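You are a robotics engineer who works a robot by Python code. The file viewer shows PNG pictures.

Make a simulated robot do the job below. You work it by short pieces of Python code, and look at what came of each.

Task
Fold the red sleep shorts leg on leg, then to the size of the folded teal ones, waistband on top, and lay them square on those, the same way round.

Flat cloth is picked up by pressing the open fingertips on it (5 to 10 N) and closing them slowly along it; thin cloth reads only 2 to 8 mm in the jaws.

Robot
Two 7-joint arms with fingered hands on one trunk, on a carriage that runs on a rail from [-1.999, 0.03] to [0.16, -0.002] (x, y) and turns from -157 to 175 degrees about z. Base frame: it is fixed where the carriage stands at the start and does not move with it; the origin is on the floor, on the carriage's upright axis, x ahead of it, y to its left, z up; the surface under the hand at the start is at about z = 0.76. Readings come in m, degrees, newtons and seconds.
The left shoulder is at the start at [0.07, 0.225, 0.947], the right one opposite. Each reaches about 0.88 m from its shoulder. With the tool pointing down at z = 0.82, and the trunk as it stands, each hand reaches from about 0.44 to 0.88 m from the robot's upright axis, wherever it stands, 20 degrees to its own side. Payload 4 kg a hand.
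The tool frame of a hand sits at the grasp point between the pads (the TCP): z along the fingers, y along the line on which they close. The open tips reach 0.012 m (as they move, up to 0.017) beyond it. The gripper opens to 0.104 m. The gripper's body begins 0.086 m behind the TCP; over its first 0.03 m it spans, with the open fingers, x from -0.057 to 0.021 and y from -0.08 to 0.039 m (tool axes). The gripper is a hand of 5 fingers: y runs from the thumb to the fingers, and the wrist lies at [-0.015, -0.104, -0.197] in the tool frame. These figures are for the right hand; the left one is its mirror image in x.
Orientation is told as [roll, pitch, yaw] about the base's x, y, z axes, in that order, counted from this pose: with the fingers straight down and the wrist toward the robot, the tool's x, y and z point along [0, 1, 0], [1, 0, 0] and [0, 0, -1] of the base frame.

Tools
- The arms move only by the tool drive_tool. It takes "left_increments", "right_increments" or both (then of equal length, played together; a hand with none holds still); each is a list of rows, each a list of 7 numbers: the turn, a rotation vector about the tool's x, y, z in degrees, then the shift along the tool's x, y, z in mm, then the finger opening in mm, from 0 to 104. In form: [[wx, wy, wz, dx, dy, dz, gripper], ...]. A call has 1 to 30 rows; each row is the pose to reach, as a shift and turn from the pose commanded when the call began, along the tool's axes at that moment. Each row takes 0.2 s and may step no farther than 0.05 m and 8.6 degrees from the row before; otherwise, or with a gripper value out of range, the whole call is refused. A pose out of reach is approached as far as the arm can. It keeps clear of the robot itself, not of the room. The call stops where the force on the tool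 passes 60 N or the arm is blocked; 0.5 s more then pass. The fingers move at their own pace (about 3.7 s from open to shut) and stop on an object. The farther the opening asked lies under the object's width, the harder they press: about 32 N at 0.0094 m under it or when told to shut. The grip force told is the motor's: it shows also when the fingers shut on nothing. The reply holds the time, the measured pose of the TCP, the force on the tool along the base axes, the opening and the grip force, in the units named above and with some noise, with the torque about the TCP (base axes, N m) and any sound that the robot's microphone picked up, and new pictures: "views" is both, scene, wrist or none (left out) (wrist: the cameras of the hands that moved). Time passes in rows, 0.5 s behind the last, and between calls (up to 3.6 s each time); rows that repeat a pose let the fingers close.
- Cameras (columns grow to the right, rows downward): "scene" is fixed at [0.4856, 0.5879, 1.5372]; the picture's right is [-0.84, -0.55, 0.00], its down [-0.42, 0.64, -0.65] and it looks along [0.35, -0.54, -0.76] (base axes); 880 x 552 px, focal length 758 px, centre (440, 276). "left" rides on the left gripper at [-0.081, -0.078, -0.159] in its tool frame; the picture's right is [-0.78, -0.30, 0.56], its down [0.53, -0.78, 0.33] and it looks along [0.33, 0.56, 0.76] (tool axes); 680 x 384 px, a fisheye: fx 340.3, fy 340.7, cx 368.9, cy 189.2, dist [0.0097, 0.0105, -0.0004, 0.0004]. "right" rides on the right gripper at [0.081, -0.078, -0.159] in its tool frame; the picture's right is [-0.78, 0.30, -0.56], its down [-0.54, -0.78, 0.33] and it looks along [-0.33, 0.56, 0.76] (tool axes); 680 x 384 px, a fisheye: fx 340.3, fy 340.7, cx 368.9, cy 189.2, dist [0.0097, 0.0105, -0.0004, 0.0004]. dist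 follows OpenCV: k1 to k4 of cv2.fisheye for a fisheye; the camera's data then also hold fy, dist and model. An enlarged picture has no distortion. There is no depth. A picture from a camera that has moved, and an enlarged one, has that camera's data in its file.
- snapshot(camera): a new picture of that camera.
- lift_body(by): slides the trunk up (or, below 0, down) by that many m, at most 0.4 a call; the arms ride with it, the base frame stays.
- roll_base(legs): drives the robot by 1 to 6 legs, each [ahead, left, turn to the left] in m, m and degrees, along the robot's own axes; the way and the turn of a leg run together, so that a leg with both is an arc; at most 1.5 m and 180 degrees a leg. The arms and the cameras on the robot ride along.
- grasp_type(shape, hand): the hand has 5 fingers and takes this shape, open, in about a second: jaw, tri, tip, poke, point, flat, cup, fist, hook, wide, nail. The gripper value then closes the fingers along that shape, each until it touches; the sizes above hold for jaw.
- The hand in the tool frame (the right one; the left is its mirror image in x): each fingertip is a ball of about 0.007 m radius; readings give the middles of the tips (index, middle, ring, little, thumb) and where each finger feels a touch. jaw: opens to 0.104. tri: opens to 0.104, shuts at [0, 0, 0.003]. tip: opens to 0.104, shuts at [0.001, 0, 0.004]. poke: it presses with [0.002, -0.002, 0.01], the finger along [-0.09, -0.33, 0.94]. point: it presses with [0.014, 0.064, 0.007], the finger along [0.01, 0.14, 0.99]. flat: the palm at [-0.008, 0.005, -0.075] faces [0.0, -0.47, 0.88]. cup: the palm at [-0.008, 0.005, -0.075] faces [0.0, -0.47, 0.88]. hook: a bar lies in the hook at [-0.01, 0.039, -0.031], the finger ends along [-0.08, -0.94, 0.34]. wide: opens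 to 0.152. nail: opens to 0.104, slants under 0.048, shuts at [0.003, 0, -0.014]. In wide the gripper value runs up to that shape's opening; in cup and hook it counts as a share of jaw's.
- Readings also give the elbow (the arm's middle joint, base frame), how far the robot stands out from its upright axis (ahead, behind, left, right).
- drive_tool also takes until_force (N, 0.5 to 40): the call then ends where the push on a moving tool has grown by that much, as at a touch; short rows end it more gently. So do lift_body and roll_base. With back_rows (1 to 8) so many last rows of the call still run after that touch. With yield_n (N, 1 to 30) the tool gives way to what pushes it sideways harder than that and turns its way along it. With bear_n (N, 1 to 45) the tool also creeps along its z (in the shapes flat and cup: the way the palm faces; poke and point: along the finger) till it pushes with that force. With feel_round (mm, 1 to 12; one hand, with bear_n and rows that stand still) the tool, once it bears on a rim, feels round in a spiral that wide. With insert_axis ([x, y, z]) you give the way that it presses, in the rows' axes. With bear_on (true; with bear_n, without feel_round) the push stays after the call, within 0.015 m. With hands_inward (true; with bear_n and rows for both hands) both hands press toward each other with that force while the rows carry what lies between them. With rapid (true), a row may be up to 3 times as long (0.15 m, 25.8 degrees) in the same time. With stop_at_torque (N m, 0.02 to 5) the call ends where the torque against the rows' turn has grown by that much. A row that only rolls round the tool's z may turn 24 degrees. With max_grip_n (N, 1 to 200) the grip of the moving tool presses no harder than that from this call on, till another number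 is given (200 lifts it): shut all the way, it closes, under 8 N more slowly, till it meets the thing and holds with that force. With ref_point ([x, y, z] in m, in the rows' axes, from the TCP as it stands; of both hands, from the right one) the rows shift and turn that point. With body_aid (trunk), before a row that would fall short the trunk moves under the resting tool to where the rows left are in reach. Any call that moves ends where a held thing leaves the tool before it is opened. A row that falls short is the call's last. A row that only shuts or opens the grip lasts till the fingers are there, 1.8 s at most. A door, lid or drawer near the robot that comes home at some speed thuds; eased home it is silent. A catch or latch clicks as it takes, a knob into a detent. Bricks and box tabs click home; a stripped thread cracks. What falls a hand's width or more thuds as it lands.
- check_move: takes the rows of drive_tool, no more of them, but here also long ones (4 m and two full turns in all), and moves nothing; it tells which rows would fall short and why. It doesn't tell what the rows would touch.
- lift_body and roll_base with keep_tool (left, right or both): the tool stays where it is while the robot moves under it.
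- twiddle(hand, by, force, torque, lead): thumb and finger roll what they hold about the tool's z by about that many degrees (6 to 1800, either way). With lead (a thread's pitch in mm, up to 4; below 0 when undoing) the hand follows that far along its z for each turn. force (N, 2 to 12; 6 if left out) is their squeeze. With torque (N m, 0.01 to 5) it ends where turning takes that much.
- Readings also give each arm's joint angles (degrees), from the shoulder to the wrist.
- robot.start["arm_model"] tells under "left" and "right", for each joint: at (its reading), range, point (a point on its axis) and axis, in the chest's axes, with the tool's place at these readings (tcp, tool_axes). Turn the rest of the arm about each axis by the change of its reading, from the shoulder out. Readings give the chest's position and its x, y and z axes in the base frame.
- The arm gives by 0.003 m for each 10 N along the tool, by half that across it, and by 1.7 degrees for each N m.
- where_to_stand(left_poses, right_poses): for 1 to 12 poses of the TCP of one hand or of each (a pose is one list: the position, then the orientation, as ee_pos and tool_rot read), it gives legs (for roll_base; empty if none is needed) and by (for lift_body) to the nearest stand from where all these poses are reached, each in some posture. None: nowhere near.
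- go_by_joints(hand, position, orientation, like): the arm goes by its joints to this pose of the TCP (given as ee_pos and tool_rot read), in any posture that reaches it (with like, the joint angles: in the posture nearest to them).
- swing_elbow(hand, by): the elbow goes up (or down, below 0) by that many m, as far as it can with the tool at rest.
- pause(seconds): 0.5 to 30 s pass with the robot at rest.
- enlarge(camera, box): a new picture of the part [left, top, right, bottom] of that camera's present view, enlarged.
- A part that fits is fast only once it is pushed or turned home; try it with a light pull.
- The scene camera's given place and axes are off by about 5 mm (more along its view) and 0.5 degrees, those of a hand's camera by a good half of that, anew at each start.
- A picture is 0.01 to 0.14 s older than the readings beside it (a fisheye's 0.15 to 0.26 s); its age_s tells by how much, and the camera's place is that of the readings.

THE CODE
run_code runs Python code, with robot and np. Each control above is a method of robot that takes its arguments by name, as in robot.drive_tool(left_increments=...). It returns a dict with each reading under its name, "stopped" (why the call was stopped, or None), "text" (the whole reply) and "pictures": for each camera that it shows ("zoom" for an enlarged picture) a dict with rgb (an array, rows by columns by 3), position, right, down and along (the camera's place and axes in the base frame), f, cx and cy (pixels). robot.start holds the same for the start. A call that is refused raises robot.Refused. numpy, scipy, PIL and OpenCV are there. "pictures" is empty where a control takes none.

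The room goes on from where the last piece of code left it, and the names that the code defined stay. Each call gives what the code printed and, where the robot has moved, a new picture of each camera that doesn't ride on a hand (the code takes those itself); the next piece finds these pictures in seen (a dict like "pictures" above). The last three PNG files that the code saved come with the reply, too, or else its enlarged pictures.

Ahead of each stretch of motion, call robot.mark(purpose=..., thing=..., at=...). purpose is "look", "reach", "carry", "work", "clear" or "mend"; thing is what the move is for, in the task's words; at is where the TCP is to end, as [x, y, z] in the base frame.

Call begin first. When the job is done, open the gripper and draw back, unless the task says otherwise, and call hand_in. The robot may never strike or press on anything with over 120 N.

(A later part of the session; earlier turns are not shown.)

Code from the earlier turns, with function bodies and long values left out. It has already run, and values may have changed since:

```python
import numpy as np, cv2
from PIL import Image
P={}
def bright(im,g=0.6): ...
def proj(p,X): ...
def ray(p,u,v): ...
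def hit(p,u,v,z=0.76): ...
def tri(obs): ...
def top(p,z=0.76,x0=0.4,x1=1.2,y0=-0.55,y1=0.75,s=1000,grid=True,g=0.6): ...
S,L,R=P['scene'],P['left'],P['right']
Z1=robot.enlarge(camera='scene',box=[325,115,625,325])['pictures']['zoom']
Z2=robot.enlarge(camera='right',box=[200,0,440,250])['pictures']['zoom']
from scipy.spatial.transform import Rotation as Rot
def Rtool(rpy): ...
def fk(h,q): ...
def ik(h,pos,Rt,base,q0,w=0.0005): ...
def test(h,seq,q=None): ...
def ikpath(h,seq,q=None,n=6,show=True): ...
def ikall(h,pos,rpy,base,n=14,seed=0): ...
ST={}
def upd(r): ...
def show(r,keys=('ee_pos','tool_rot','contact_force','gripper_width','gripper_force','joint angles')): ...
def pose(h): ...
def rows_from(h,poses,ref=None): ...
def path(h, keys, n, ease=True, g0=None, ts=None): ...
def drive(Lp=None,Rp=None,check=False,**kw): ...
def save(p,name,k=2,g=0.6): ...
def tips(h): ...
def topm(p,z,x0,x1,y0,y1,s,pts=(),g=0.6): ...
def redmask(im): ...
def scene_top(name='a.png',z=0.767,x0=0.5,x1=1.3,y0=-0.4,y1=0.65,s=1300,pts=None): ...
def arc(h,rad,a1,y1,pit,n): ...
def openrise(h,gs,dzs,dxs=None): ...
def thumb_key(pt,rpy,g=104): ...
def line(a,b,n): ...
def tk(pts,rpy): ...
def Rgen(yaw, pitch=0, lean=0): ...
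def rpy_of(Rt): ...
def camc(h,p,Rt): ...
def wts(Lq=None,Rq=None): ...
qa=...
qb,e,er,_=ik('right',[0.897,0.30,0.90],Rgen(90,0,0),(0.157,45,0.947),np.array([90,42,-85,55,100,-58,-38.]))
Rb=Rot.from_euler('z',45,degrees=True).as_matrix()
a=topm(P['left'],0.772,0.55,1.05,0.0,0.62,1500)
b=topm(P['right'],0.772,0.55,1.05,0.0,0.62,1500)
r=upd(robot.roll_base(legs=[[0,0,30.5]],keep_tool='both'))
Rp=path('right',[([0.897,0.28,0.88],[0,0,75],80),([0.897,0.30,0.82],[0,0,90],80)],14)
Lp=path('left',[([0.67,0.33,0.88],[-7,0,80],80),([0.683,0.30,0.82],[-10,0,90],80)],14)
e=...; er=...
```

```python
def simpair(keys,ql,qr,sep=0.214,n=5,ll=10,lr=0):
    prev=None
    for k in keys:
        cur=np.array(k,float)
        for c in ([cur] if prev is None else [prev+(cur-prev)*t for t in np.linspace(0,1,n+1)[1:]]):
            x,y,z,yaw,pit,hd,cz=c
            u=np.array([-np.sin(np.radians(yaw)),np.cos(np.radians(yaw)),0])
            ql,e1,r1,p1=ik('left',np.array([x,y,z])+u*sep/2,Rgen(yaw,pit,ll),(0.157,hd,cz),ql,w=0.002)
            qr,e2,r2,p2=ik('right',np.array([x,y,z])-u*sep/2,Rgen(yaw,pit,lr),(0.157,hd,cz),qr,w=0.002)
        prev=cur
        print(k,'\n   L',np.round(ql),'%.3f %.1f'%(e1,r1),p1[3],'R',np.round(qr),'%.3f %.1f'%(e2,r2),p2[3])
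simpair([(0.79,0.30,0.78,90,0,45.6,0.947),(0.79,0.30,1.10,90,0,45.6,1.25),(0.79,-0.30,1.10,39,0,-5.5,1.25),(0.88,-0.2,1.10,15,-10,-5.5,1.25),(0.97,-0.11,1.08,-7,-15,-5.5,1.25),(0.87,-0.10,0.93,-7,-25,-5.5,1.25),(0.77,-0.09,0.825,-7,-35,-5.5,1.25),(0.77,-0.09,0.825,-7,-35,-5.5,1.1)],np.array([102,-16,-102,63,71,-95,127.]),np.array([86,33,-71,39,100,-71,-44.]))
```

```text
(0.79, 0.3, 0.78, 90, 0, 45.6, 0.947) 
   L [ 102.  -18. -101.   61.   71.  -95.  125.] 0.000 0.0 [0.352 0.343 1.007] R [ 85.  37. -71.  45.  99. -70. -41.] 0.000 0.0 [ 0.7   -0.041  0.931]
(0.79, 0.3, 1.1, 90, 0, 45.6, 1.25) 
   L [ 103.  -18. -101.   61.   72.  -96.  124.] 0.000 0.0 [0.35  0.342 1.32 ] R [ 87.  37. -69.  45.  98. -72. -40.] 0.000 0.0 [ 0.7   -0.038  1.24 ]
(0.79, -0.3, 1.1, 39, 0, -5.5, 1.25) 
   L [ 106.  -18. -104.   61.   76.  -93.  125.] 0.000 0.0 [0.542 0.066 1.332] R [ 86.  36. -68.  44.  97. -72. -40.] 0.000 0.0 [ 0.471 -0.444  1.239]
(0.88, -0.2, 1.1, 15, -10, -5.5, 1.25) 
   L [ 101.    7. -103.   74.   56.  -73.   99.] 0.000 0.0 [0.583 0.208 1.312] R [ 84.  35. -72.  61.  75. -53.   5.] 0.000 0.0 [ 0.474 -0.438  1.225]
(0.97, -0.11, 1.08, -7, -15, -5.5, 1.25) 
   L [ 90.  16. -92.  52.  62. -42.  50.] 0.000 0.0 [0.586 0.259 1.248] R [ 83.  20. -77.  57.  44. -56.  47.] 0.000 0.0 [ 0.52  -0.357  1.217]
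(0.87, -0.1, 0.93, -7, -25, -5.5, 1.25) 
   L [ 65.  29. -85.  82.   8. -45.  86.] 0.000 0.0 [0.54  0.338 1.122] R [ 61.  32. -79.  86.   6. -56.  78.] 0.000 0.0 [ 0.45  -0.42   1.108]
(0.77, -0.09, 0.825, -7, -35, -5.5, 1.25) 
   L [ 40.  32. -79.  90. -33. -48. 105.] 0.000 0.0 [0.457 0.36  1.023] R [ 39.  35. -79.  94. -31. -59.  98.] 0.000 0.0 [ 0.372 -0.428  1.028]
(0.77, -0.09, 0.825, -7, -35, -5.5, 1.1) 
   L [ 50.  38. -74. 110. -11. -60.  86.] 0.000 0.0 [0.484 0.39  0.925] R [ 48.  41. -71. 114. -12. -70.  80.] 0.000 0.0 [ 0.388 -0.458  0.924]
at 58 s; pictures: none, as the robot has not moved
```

```python
print([ (z,proj(S,[0.339,-0.53,z])) for z in (0,0.4,0.6,0.8,1.0)])
try:
    r=upd(robot.go_by_joints(hand='right',position=[0.897,0.295,0.90],orientation=[0,0,90],like=[98,32,-72,36,100,-80,-42]))
    print(r['text'])
except robot.Refused as e: print('refused',e)
```

```text
[(0, array([762.232, 427.992])), (0.4, array([831.248, 322.039])), (0.6, array([878.172, 250.002])), (0.8, array([937.886, 158.33 ])), (1.0, array([1016.442,   37.73 ]))]
clock: 63.8
left_ee_pos: [0.6167, 0.4517, 0.9184]
left_tool_rot: [-0.1, 0.0, 50.5]
left_contact_force: [0.0, 0.1, -0.1]
left_torque: [-0.02, 0.0, 0.0]
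left_gripper_width: 0.0792
left_gripper_force: 0.0
left_shape: jaw
left_fingertips: [[-0.0054, 0.0473, 0.0044], [0.0104, 0.0474, 0.0041], [0.0283, 0.0483, 0.0007], [0.0431, 0.049, -0.0153], [0.0, -0.0479, 0.0022]]
left_joint angles: [97.3, 9.3, -70.7, 74.5, 56.7, -96.7, 62.7]
left_elbow: [0.254, 0.469, 0.997]
right_ee_pos: [0.8967, 0.2953, 0.9]
right_tool_rot: [0.2, 0.1, 89.9]
right_contact_force: [-0.1, -0.1, -0.1]
right_torque: [0.02, -0.01, -0.01]
right_gripper_width: 0.0788
right_gripper_force: 0.1
right_shape: jaw
right_fingertips: [[0.0054, 0.0468, 0.0038], [-0.0108, 0.0464, 0.0041], [-0.0271, 0.0479, -0.0003], [-0.0429, 0.0493, -0.0147], [0.0002, -0.0473, 0.0033]]
right_joint angles: [99.2, 32.9, -73.9, 35.6, 101.5, -80.5, -40.5]
right_elbow: [0.691, -0.02, 1.0]
trunk travel left (down, up): [-0.442, 0.498]
robot x, y, heading: [0.1581, -0.0052, 45.7]
stands out: [0.8, 1.73, 1.81, 0.46]
chest position: [0.1573, -0.0028, 0.9474]
chest axes: [[0.6997, 0.7145, 0.0], [-0.7145, 0.6997, 0.0], [0.0, -0.0001, 1.0]]
at 64 s; pictures: scene
```

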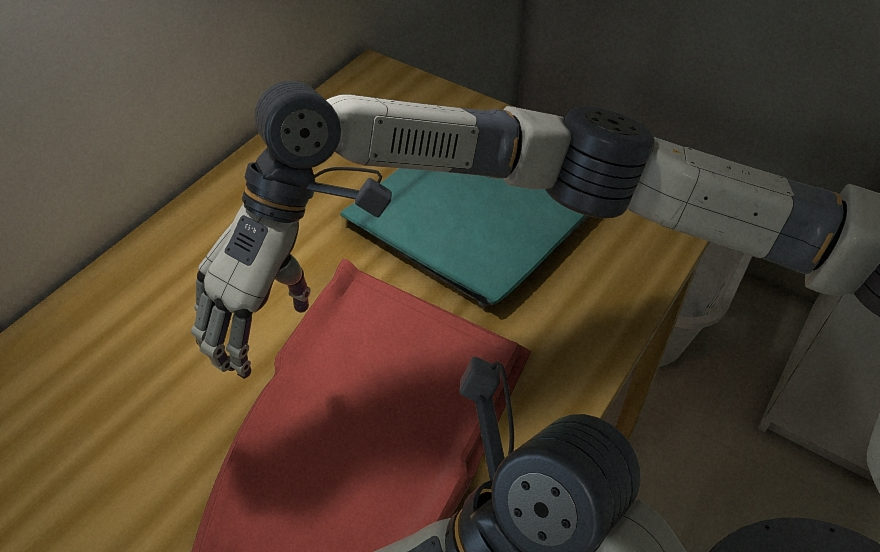

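```python
for c in('left','right'): P[c]=robot.snapshot(camera=c)['pictures'][c]
a=topm(P['left'],0.772,0.55,1.05,0.0,0.62,1500)
b=topm(P['right'],0.772,0.55,1.05,0.0,0.62,1500)
Image.fromarray(np.vstack([a,b])).save('c.png')
a=topm(S,0.795,0.65,1.1,-0.33,0.12,1700);b=topm(R,0.795,0.65,1.1,-0.33,0.12,1700)
Image.fromarray(np.hstack([a,b])).save('b.png')
k=880/1500
TP={'waist_spine':(146,445),'waist_out':(541,134),'fold_spine':(835,842),'fold_out':(1353,338),'leg_out1':(877,79),'leg_out2':(939,74)}
for z in (0.785,0.795,0.805):
    print(z,{n:np.round(hit(Z1,u*k,v*k,z)[:2],3).tolist() for n,(u,v) in TP.items()})
k2=Z2['rgb'].shape[1]/1100
TR={'waist_spine':(572,149),'waist_out':(885,462),'fold_spine':(178,484),'fold_out':(820,1008)}
for n in TR: print(n,tri([(Z1,TP[n][0]*k,TP[n][1]*k),(Z2,TR[n][0]*k2,TR[n][1]*k2)]))
print('red hem near inner',tri([(Z1,469*k,779*k),(Z2,284*k2,300*k2)]),'far inner',tri([(Z1,281*k,688*k),(Z2,374*k2,208*k2)]))
```

```text
0.785 {'waist_spine': [1.015, 0.032], 'waist_out': [0.995, -0.16], 'fold_spine': [0.754, 0.051], 'fold_out': [0.719, -0.219], 'leg_out1': [0.913, -0.249], 'leg_out2': [0.897, -0.263]}
0.795 {'waist_spine': [1.008, 0.039], 'waist_out': [0.988, -0.151], 'fold_spine': [0.751, 0.058], 'fold_out': [0.716, -0.208], 'leg_out1': [0.908, -0.237], 'leg_out2': [0.891, -0.251]}
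0.805 {'waist_spine': [1.001, 0.047], 'waist_out': [0.981, -0.141], 'fold_spine': [0.747, 0.065], 'fold_out': [0.713, -0.197], 'leg_out1': [0.902, -0.226], 'leg_out2': [0.886, -0.24]}
waist_spine (array([1.014, 0.032, 0.788]), [array([-0.9, -3.2]), array([-2.3,  1.3])])
waist_out (array([ 0.99 , -0.154,  0.791]), [array([0. , 0.8]), array([ 0.5, -0.2])])
fold_spine (array([0.753, 0.055, 0.793]), [array([-2.4, -3.7]), array([-3.6,  2.6])])
fold_out (array([ 0.716, -0.204,  0.801]), [array([-1.6, -3.7]), array([-3.3,  2.2])])
red hem near inner (array([0.864, 0.076, 0.768]), [array([-1.5, -2.9]), array([-2.4,  1.6])]) far inner (array([0.932, 0.076, 0.767]), [array([-1.5, -3.7]), array([-2.8,  1.7])])
at 64 s; pictures: c.png, b.png
```

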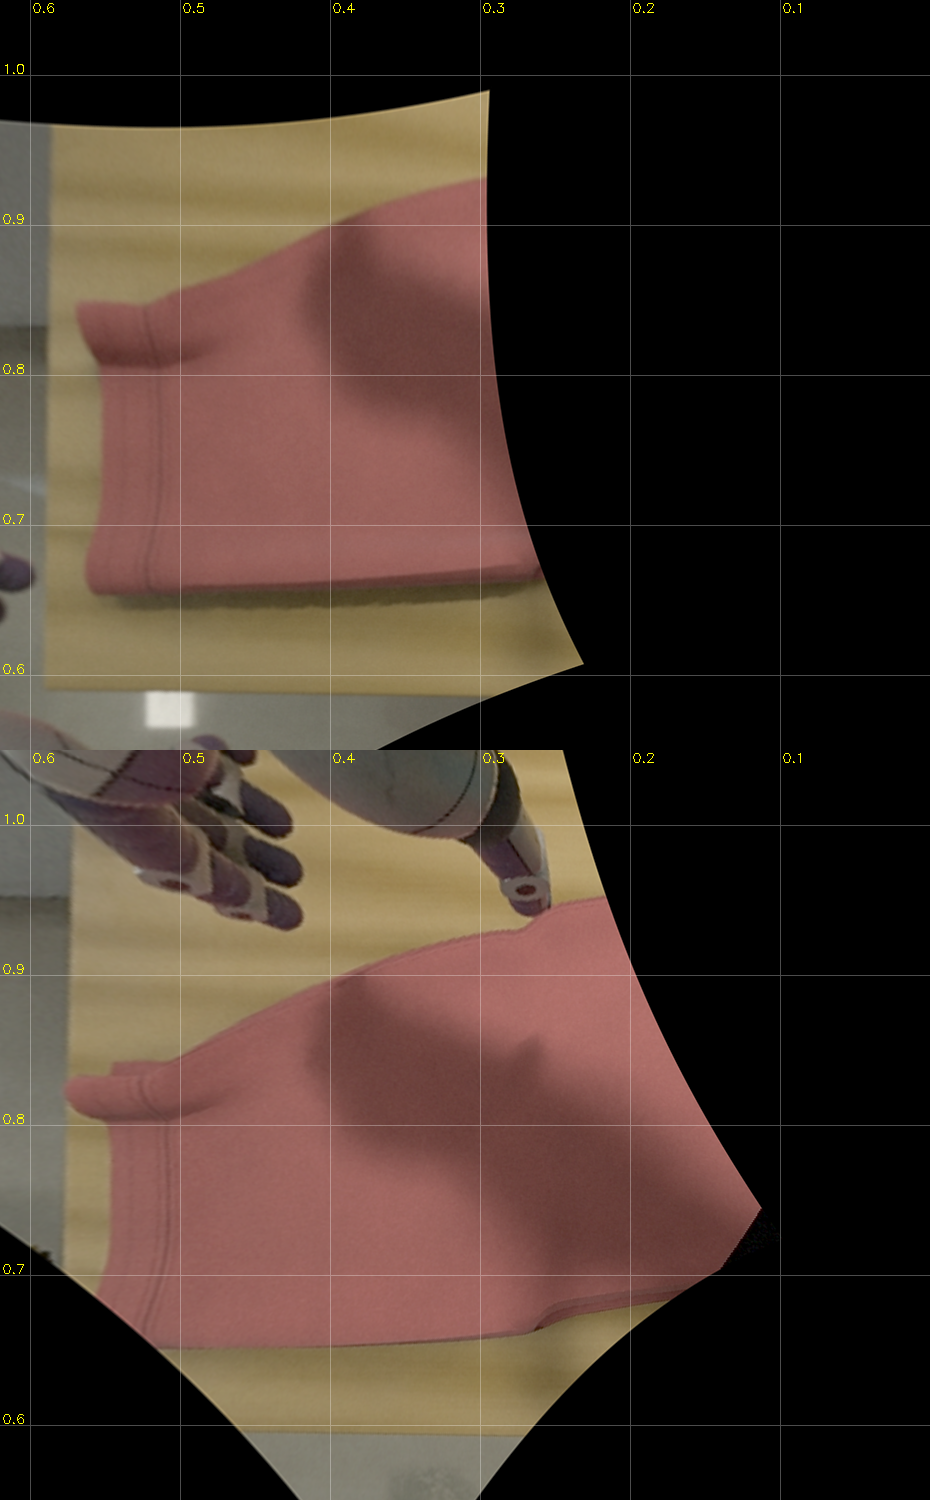

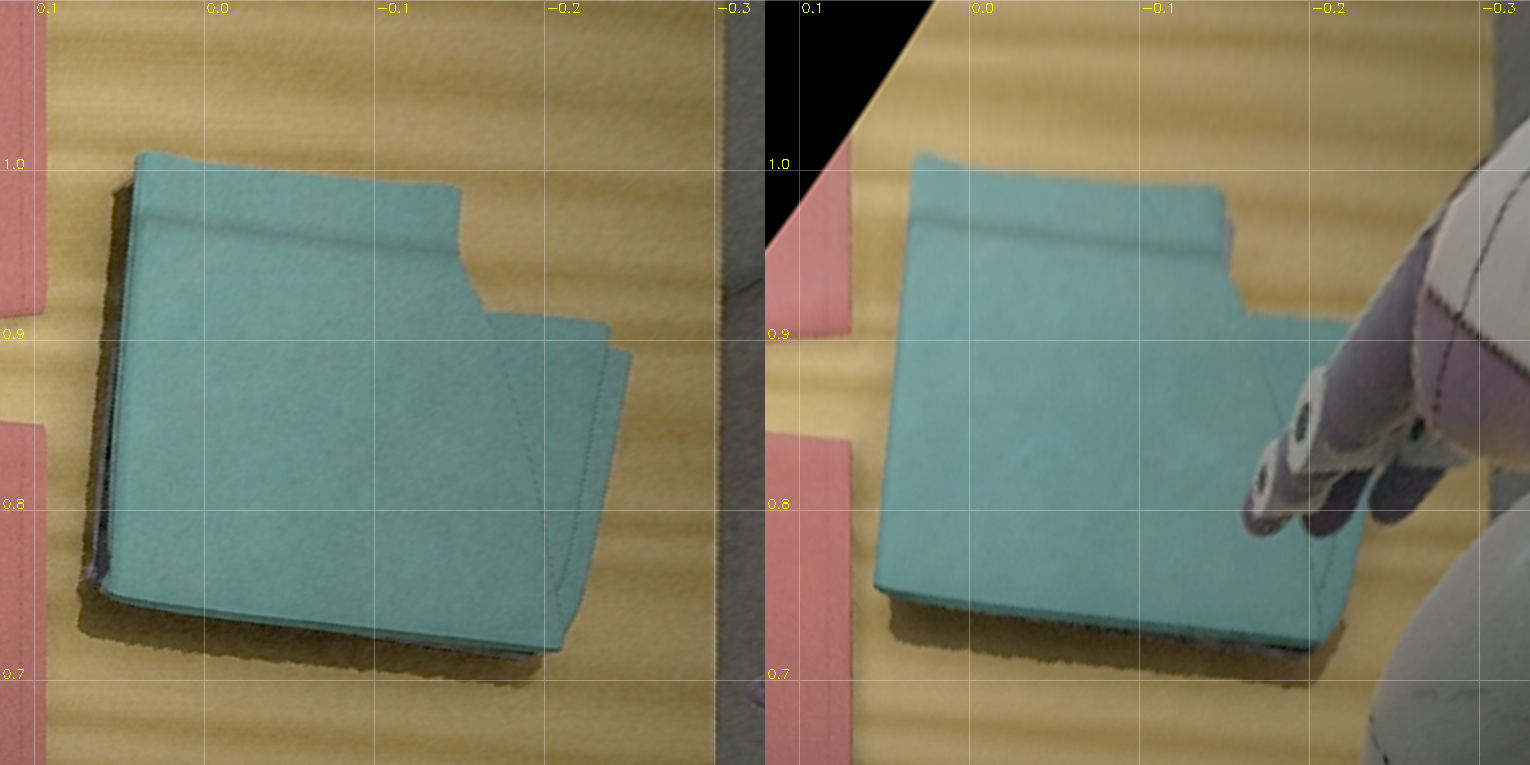

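```python
YF=0.294
rl=rpy_of(Rgen(91,-3,10)).tolist();rr=rpy_of(Rgen(91,-1.2,0)).tolist();print(rl,rr)
Lp=path('left',[([0.665,0.345,0.885],[-6,-1,76],70),([0.691,YF,0.812],rl,70)],12,g0=79)
Rp=path('right',[([0.901,YF+0.003,0.81],rr,70)],12,g0=79)
c=drive(Lp,Rp,check=True)
if 'every row' in c['text']:
    r=drive(Lp,Rp,views='wrist')
    for c in('left','right'):
        P[c]=r['pictures'][c];save(P[c],c+'.png')
    a=topm(P['left'],0.773,0.6,1.0,0.18,0.45,2400,tips('left'))
    b=topm(P['right'],0.773,0.6,1.0,0.18,0.45,2400,tips('right'))
    Image.fromarray(np.hstack([a,b])).save('c.png')
    print(tips('left'),tips('right'))
```

```text
[-9.99999999999999, -3.0000000000000044, 90.99999999999999] [0.0, -1.2000000000000017, 91.0]
every row is in reach
left fingertips at the last pose, as now bent (base frame): [[0.697, 0.341, 0.811], [0.68, 0.341, 0.809], [0.663, 0.342, 0.809], [0.645, 0.342, 0.822], [0.692, 0.246, 0.807]]
right fingertips at the last pose, as now bent (base frame): [[0.895, 0.344, 0.807], [0.912, 0.344, 0.807], [0.928, 0.345, 0.811], [0.944, 0.346, 0.826], [0.903, 0.249, 0.806]]
t 66.6 stopped None
left ('ee_pos', [0.6908, 0.2937, 0.8118]) ('tool_rot', [-9.9, -2.9, 91.1]) ('contact_force', [-0.2, -0.1, -0.2]) ('gripper_width', 0.0702) ('gripper_force', 0.1) ('joint angles', [99.3, -20.8, -93.1, 56.1, 61.7, -102.6, 120.8])
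right ('ee_pos', [0.9015, 0.2966, 0.8102]) ('tool_rot', [-0.1, -1.1, 90.8]) ('contact_force', [0.3, -0.1, 0.4]) ('gripper_width', 0.0694) ('gripper_force', 0.0) ('joint angles', [89.1, 37.0, -72.4, 42.8, 101.8, -71.9, -42.4])
[[0.696 0.336 0.811]
 [0.68  0.336 0.808]
 [0.663 0.337 0.807]
 [0.646 0.337 0.819]
 [0.693 0.252 0.806]] [[0.895 0.339 0.807]
 [0.912 0.339 0.808]
 [0.927 0.34  0.811]
 [0.944 0.341 0.824]
 [0.902 0.254 0.806]]
at 67 s; pictures: scene, left.png, right.png, c.png
```

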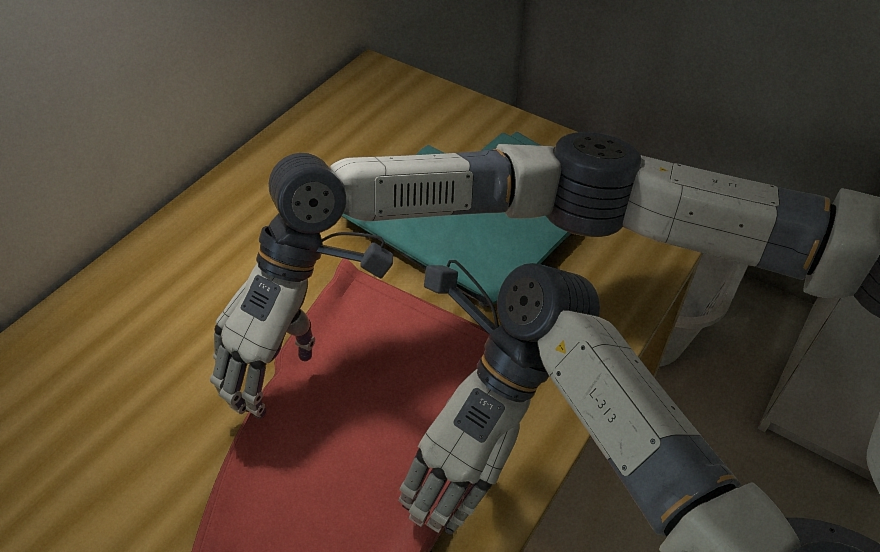

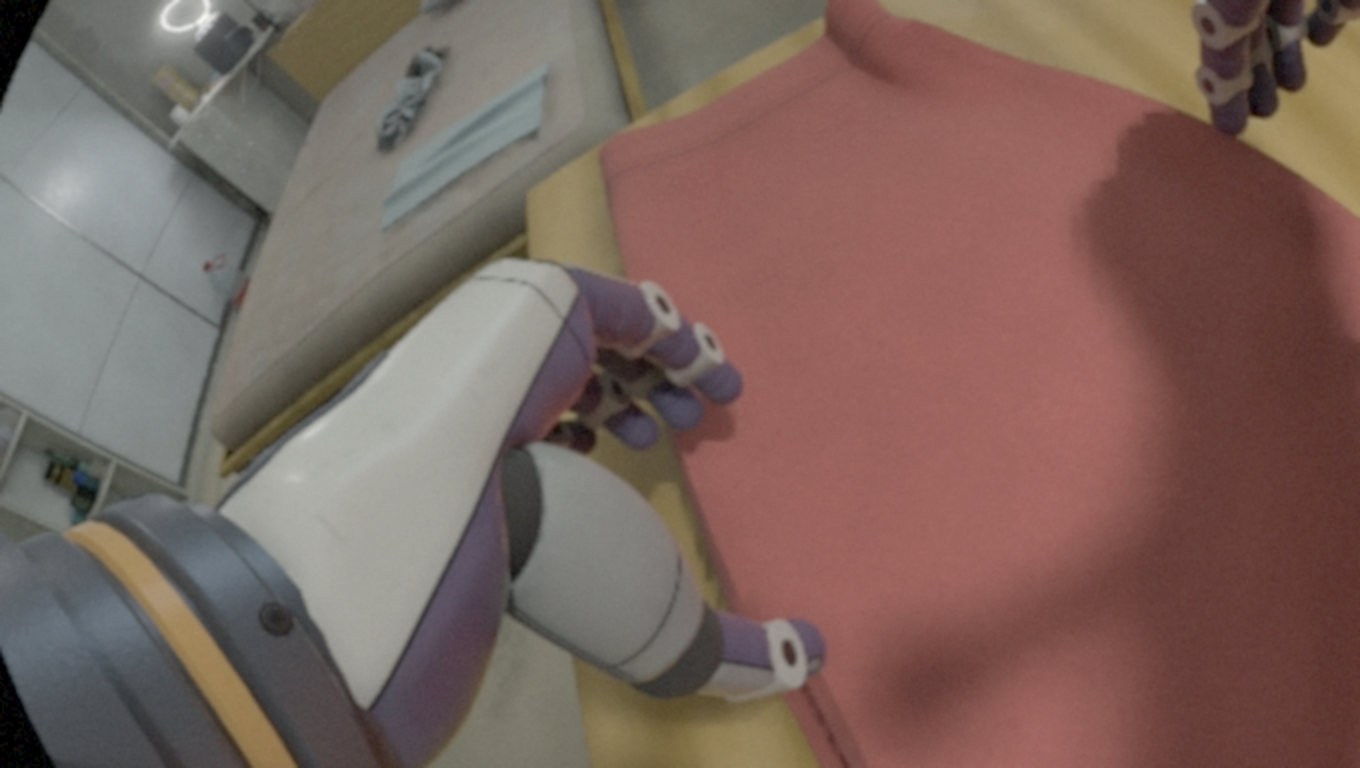

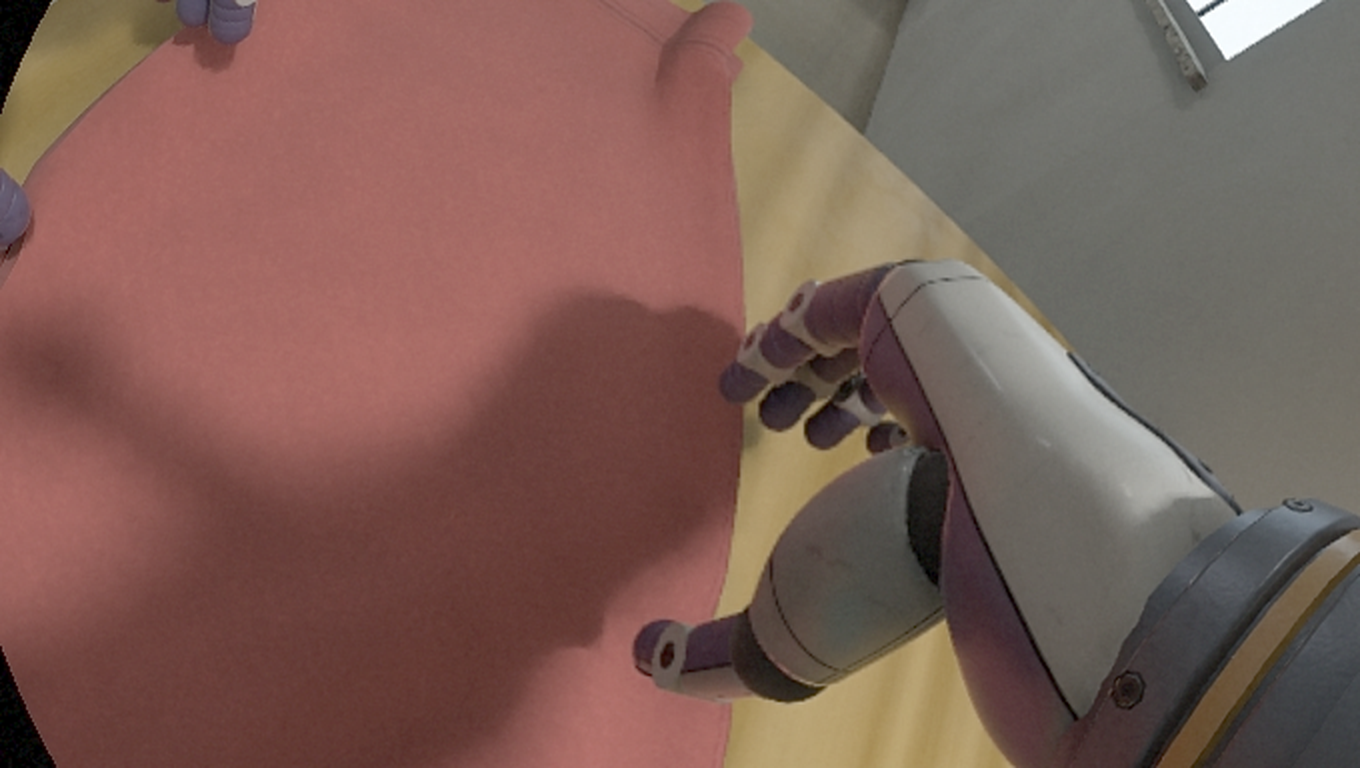

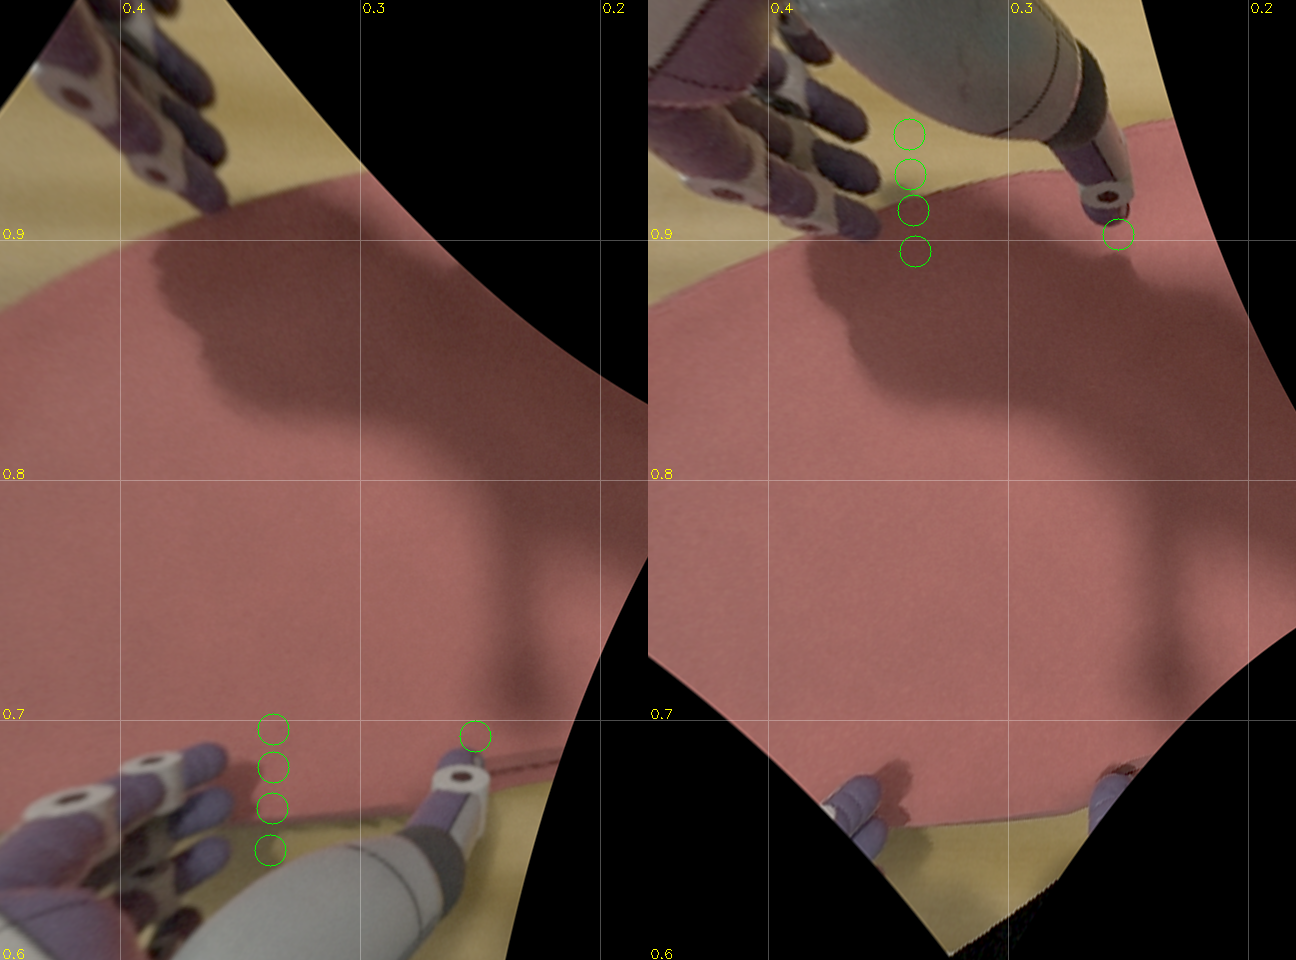

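```python
Lp=path('left',[([0.691,YF,0.786],rl,70)],3)
Rp=path('right',[([0.898,YF+0.003,0.784],rr,70)],3)
r=drive(Lp,Rp,views='none',until_force=4)
still=[[0,0,0,0,0,0,70]]*6
r=upd(robot.drive_tool(left_increments=still,right_increments=still,bear_n=9,views='none'))
show(r,('ee_pos','tool_rot','contact_force','torque'))
if min(r['left_contact_force'][2],r['right_contact_force'][2])>5:
    rows=[[0,0,0,0,0,0,g] for g in list(range(66,0,-4))+[0,0,0]]
    r=upd(robot.drive_tool(left_increments=rows,right_increments=rows,bear_n=9,views='wrist'))
    print(r['text'])
    for c in('left','right'):
        P[c]=r['pictures'][c];save(P[c],c+'.png')
    ZS=robot.enlarge(camera='scene',box=[170,230,560,552])['pictures']['zoom'];save(ZS,'a.png',k=1.7,g=0.55)
```

```text
t 68.1 stopped None
left ('ee_pos', [0.691, 0.2947, 0.786]) ('tool_rot', [-9.9, -2.9, 91.0]) ('contact_force', [-0.1, -0.1, 0.2]) ('gripper_width', 0.0702) ('gripper_force', 0.1) ('joint angles', [96.7, -20.6, -94.5, 56.8, 60.1, -101.3, 122.2])
right ('ee_pos', [0.8986, 0.2974, 0.7836]) ('tool_rot', [-0.1, -1.1, 91.3]) ('contact_force', [0.6, 0.0, 0.5]) ('gripper_width', 0.0694) ('gripper_force', 0.2) ('joint angles', [86.1, 37.7, -71.8, 44.7, 101.5, -69.7, -42.9])
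t 70.0 stopped None
left ('ee_pos', [0.6927, 0.2947, 0.7762]) ('tool_rot', [-10.1, -2.5, 91.0]) ('contact_force', [-1.3, 0.5, 7.8]) ('torque', [-0.22, 0.01, -0.01])
right ('ee_pos', [0.8973, 0.2978, 0.7753]) ('tool_rot', [-0.4, -1.4, 91.3]) ('contact_force', [0.4, 0.6, 8.7]) ('torque', [-0.34, -0.05, -0.03])
clock: 76.5
left_ee_pos: [0.6927, 0.2963, 0.7752]
left_tool_rot: [-10.2, -3.4, 91.1]
left_contact_force: [0.4, 2.1, 8.1]
left_mean force: [0.19, 1.56, 8.78]
left_torque: [0.15, 0.05, -0.03]
left_gripper_width: 0.0101
left_gripper_force: 32.4
left_shape: jaw
left_fingertips: [[-0.0143, 0.0132, 0.004], [0.0111, 0.0136, 0.0035], [0.0272, 0.0076, -0.0016], [0.0418, 0.0104, -0.0119], [-0.0073, -0.0036, -0.0008]]
left_joint angles: [95.2, -21.1, -95.3, 55.8, 58.7, -100.4, 122.3]
left_elbow: [0.362, 0.327, 0.973]
right_ee_pos: [0.8956, 0.2989, 0.7742]
right_tool_rot: [-0.3, -2.1, 91.5]
right_contact_force: [-2.2, -0.5, 9.8]
right_mean force: [-0.39, 0.32, 8.31]
right_torque: [0.07, 0.05, 0.07]
right_gripper_width: 0.0137
right_gripper_force: 31.9
right_shape: jaw
right_fingertips: [[0.0052, 0.0149, 0.0019], [-0.0124, 0.0156, 0.0034], [-0.0264, 0.0105, -0.0003], [-0.0436, 0.0128, -0.0129], [0.0003, -0.0038, 0.0004]]
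right_joint angles: [84.3, 38.1, -70.9, 45.7, 101.6, -68.1, -43.4]
right_elbow: [0.701, -0.048, 0.926]
left joints allow a turn about the tool's z of: [180.0, 0.0]
right joints allow a turn about the tool's z of: [120.0, -20.0]
trunk travel left (down, up): [-0.442, 0.498]
robot x, y, heading: [0.1581, -0.0052, 45.7]
stands out: [0.8, 1.73, 1.81, 0.49]
chest position: [0.1552, -0.0035, 0.9473]
chest axes: [[0.6997, 0.7145, 0.0024], [-0.7145, 0.6997, -0.0012], [-0.0025, -0.0009, 1.0]]
at 77 s; pictures: scene, left.png, right.png, a.png
```

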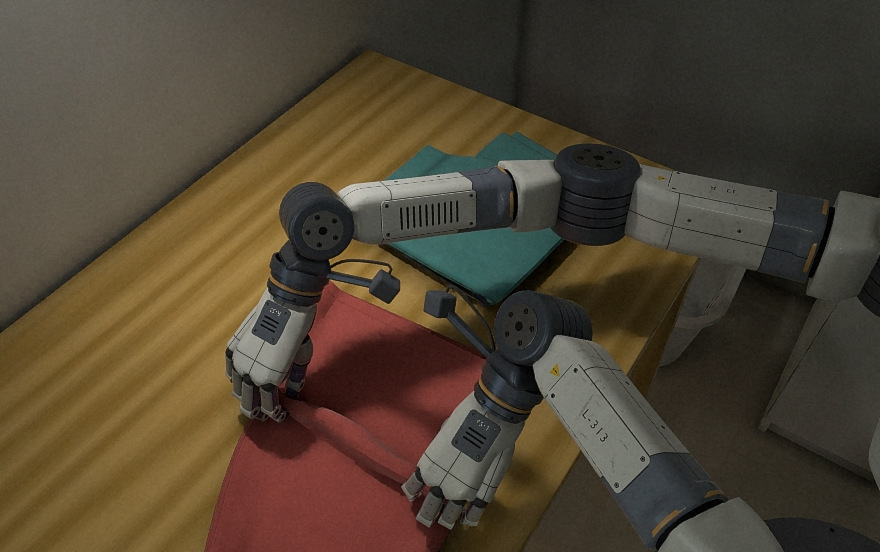

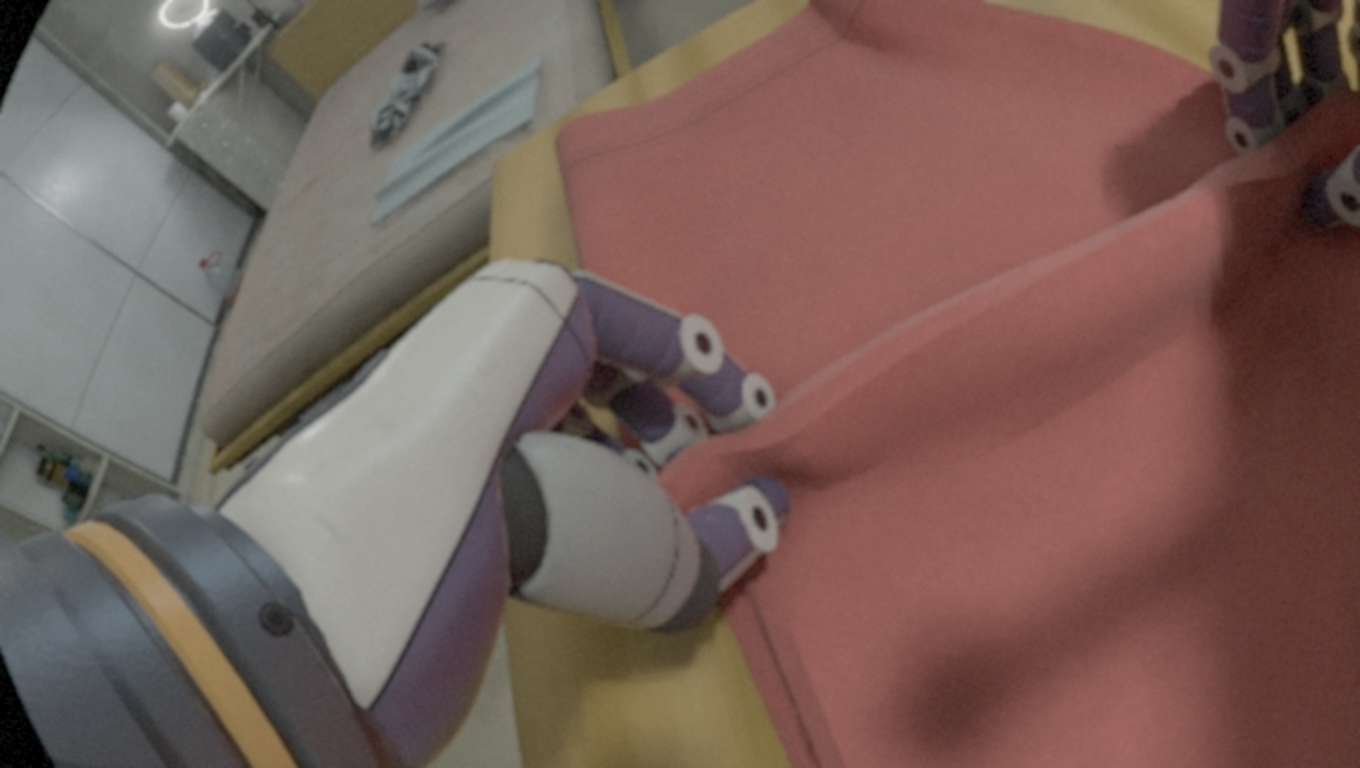

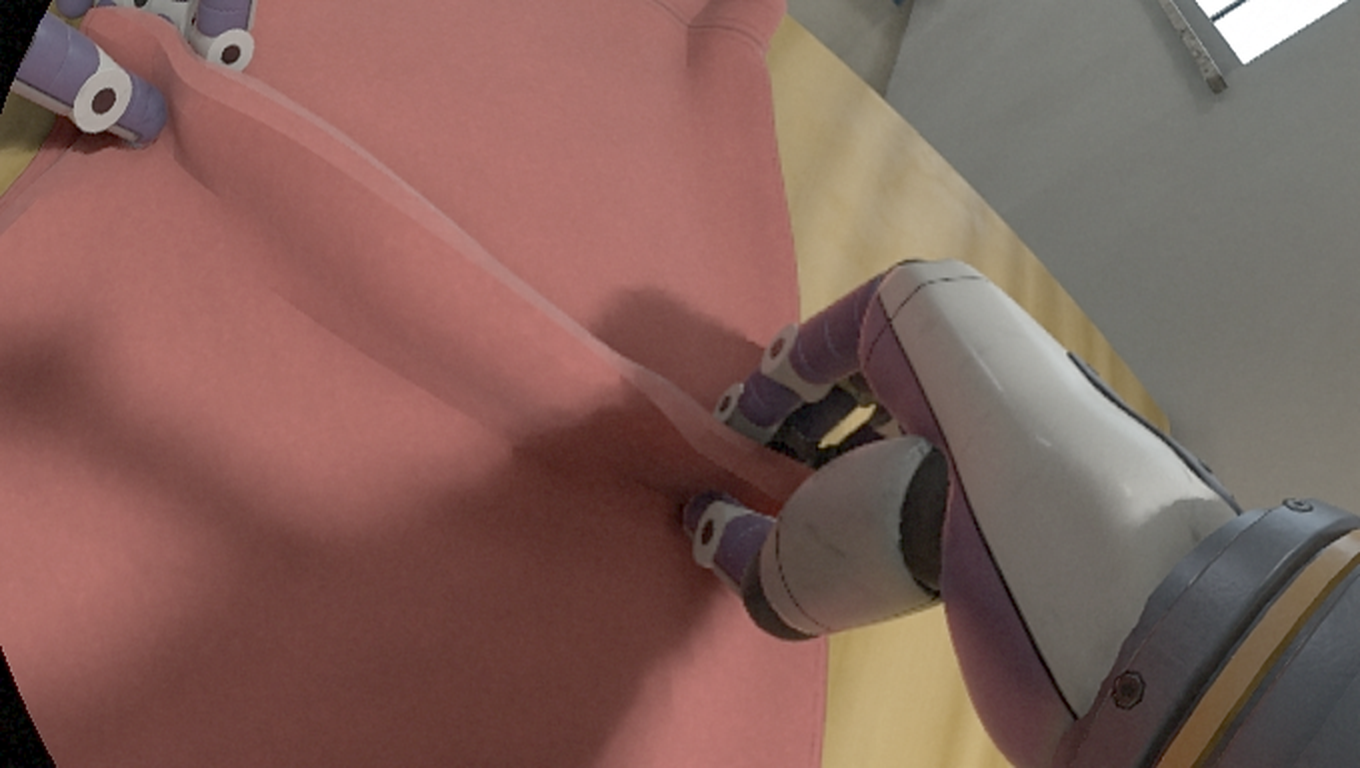

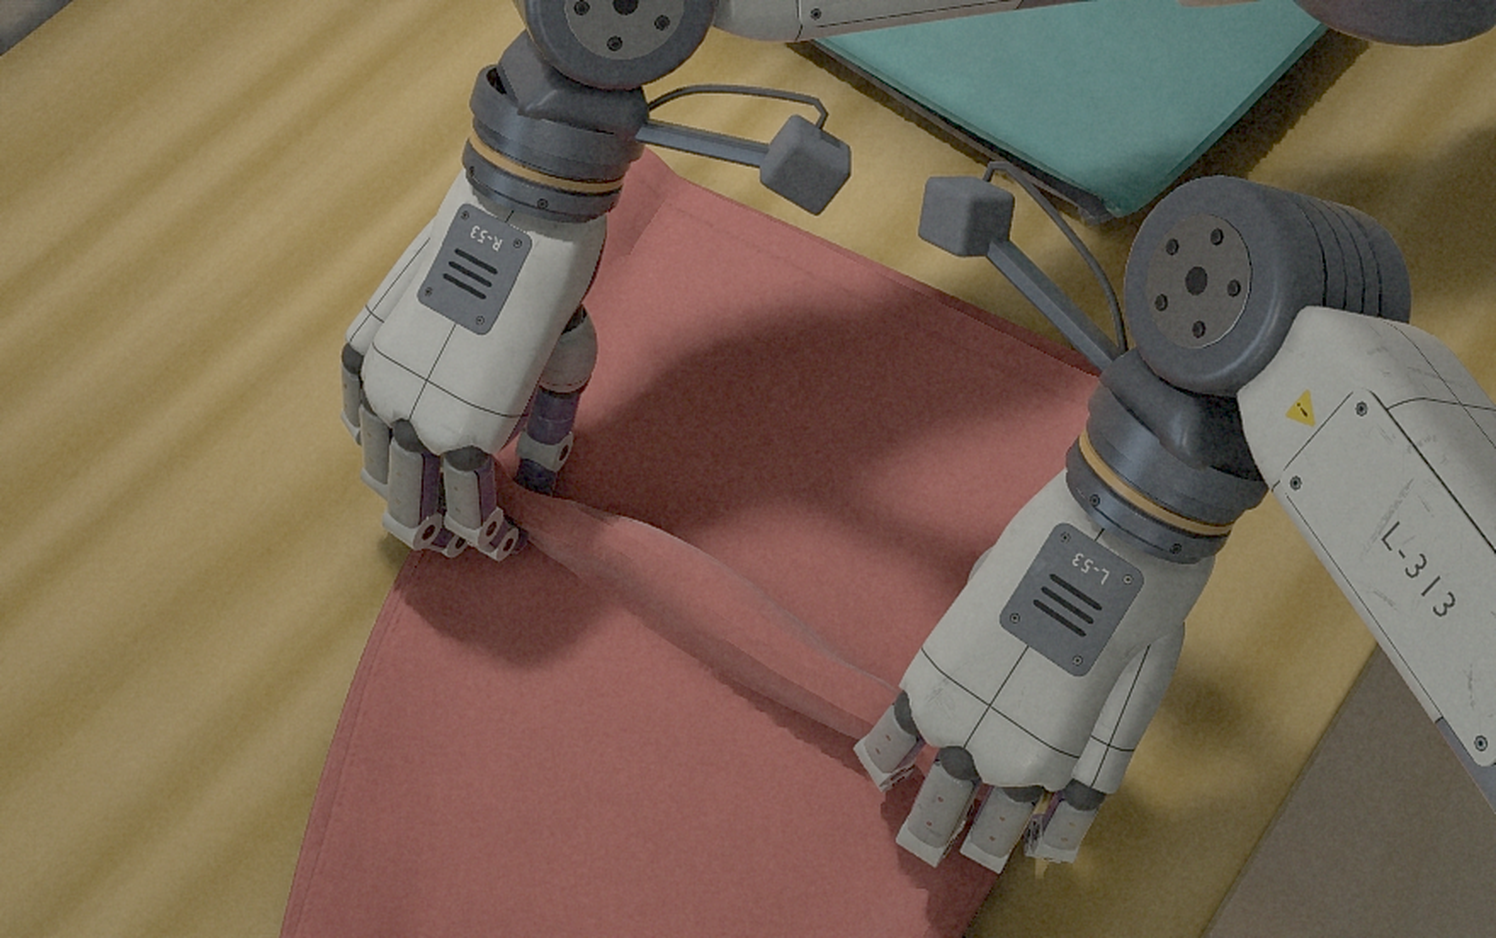

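```python
robot.mark(purpose='work',thing='red sleep shorts: fold across by lifting at the fold line',at=[0.896,0.299,1.095])
r=upd(robot.lift_body(by=0.12));show(r)
for c in('left','right'):
    P[c]=robot.snapshot(camera=c)['pictures'][c];save(P[c],c+'.png')
ZS=robot.enlarge(camera='scene',box=[170,230,560,552])['pictures']['zoom'];save(ZS,'a.png',k=1.7,g=0.55)
```

```text
t 78.6 stopped None
left ('ee_pos', [0.6953, 0.2955, 0.8884]) ('tool_rot', [-10.0, -3.0, 91.0]) ('contact_force', [0.3, -0.2, -1.3]) ('gripper_width', 0.0051) ('gripper_force', 31.7) ('joint angles', [94.4, -21.2, -95.4, 55.6, 58.3, -100.1, 122.5])
right ('ee_pos', [0.8985, 0.2983, 0.8855]) ('tool_rot', [-0.1, -1.5, 91.3]) ('contact_force', [-0.7, 0.0, -0.9]) ('gripper_width', 0.0086) ('gripper_force', 32.2) ('joint angles', [83.7, 38.0, -70.8, 45.3, 101.2, -68.0, -43.5])
at 79 s; pictures: scene, left.png, right.png, a.png
```

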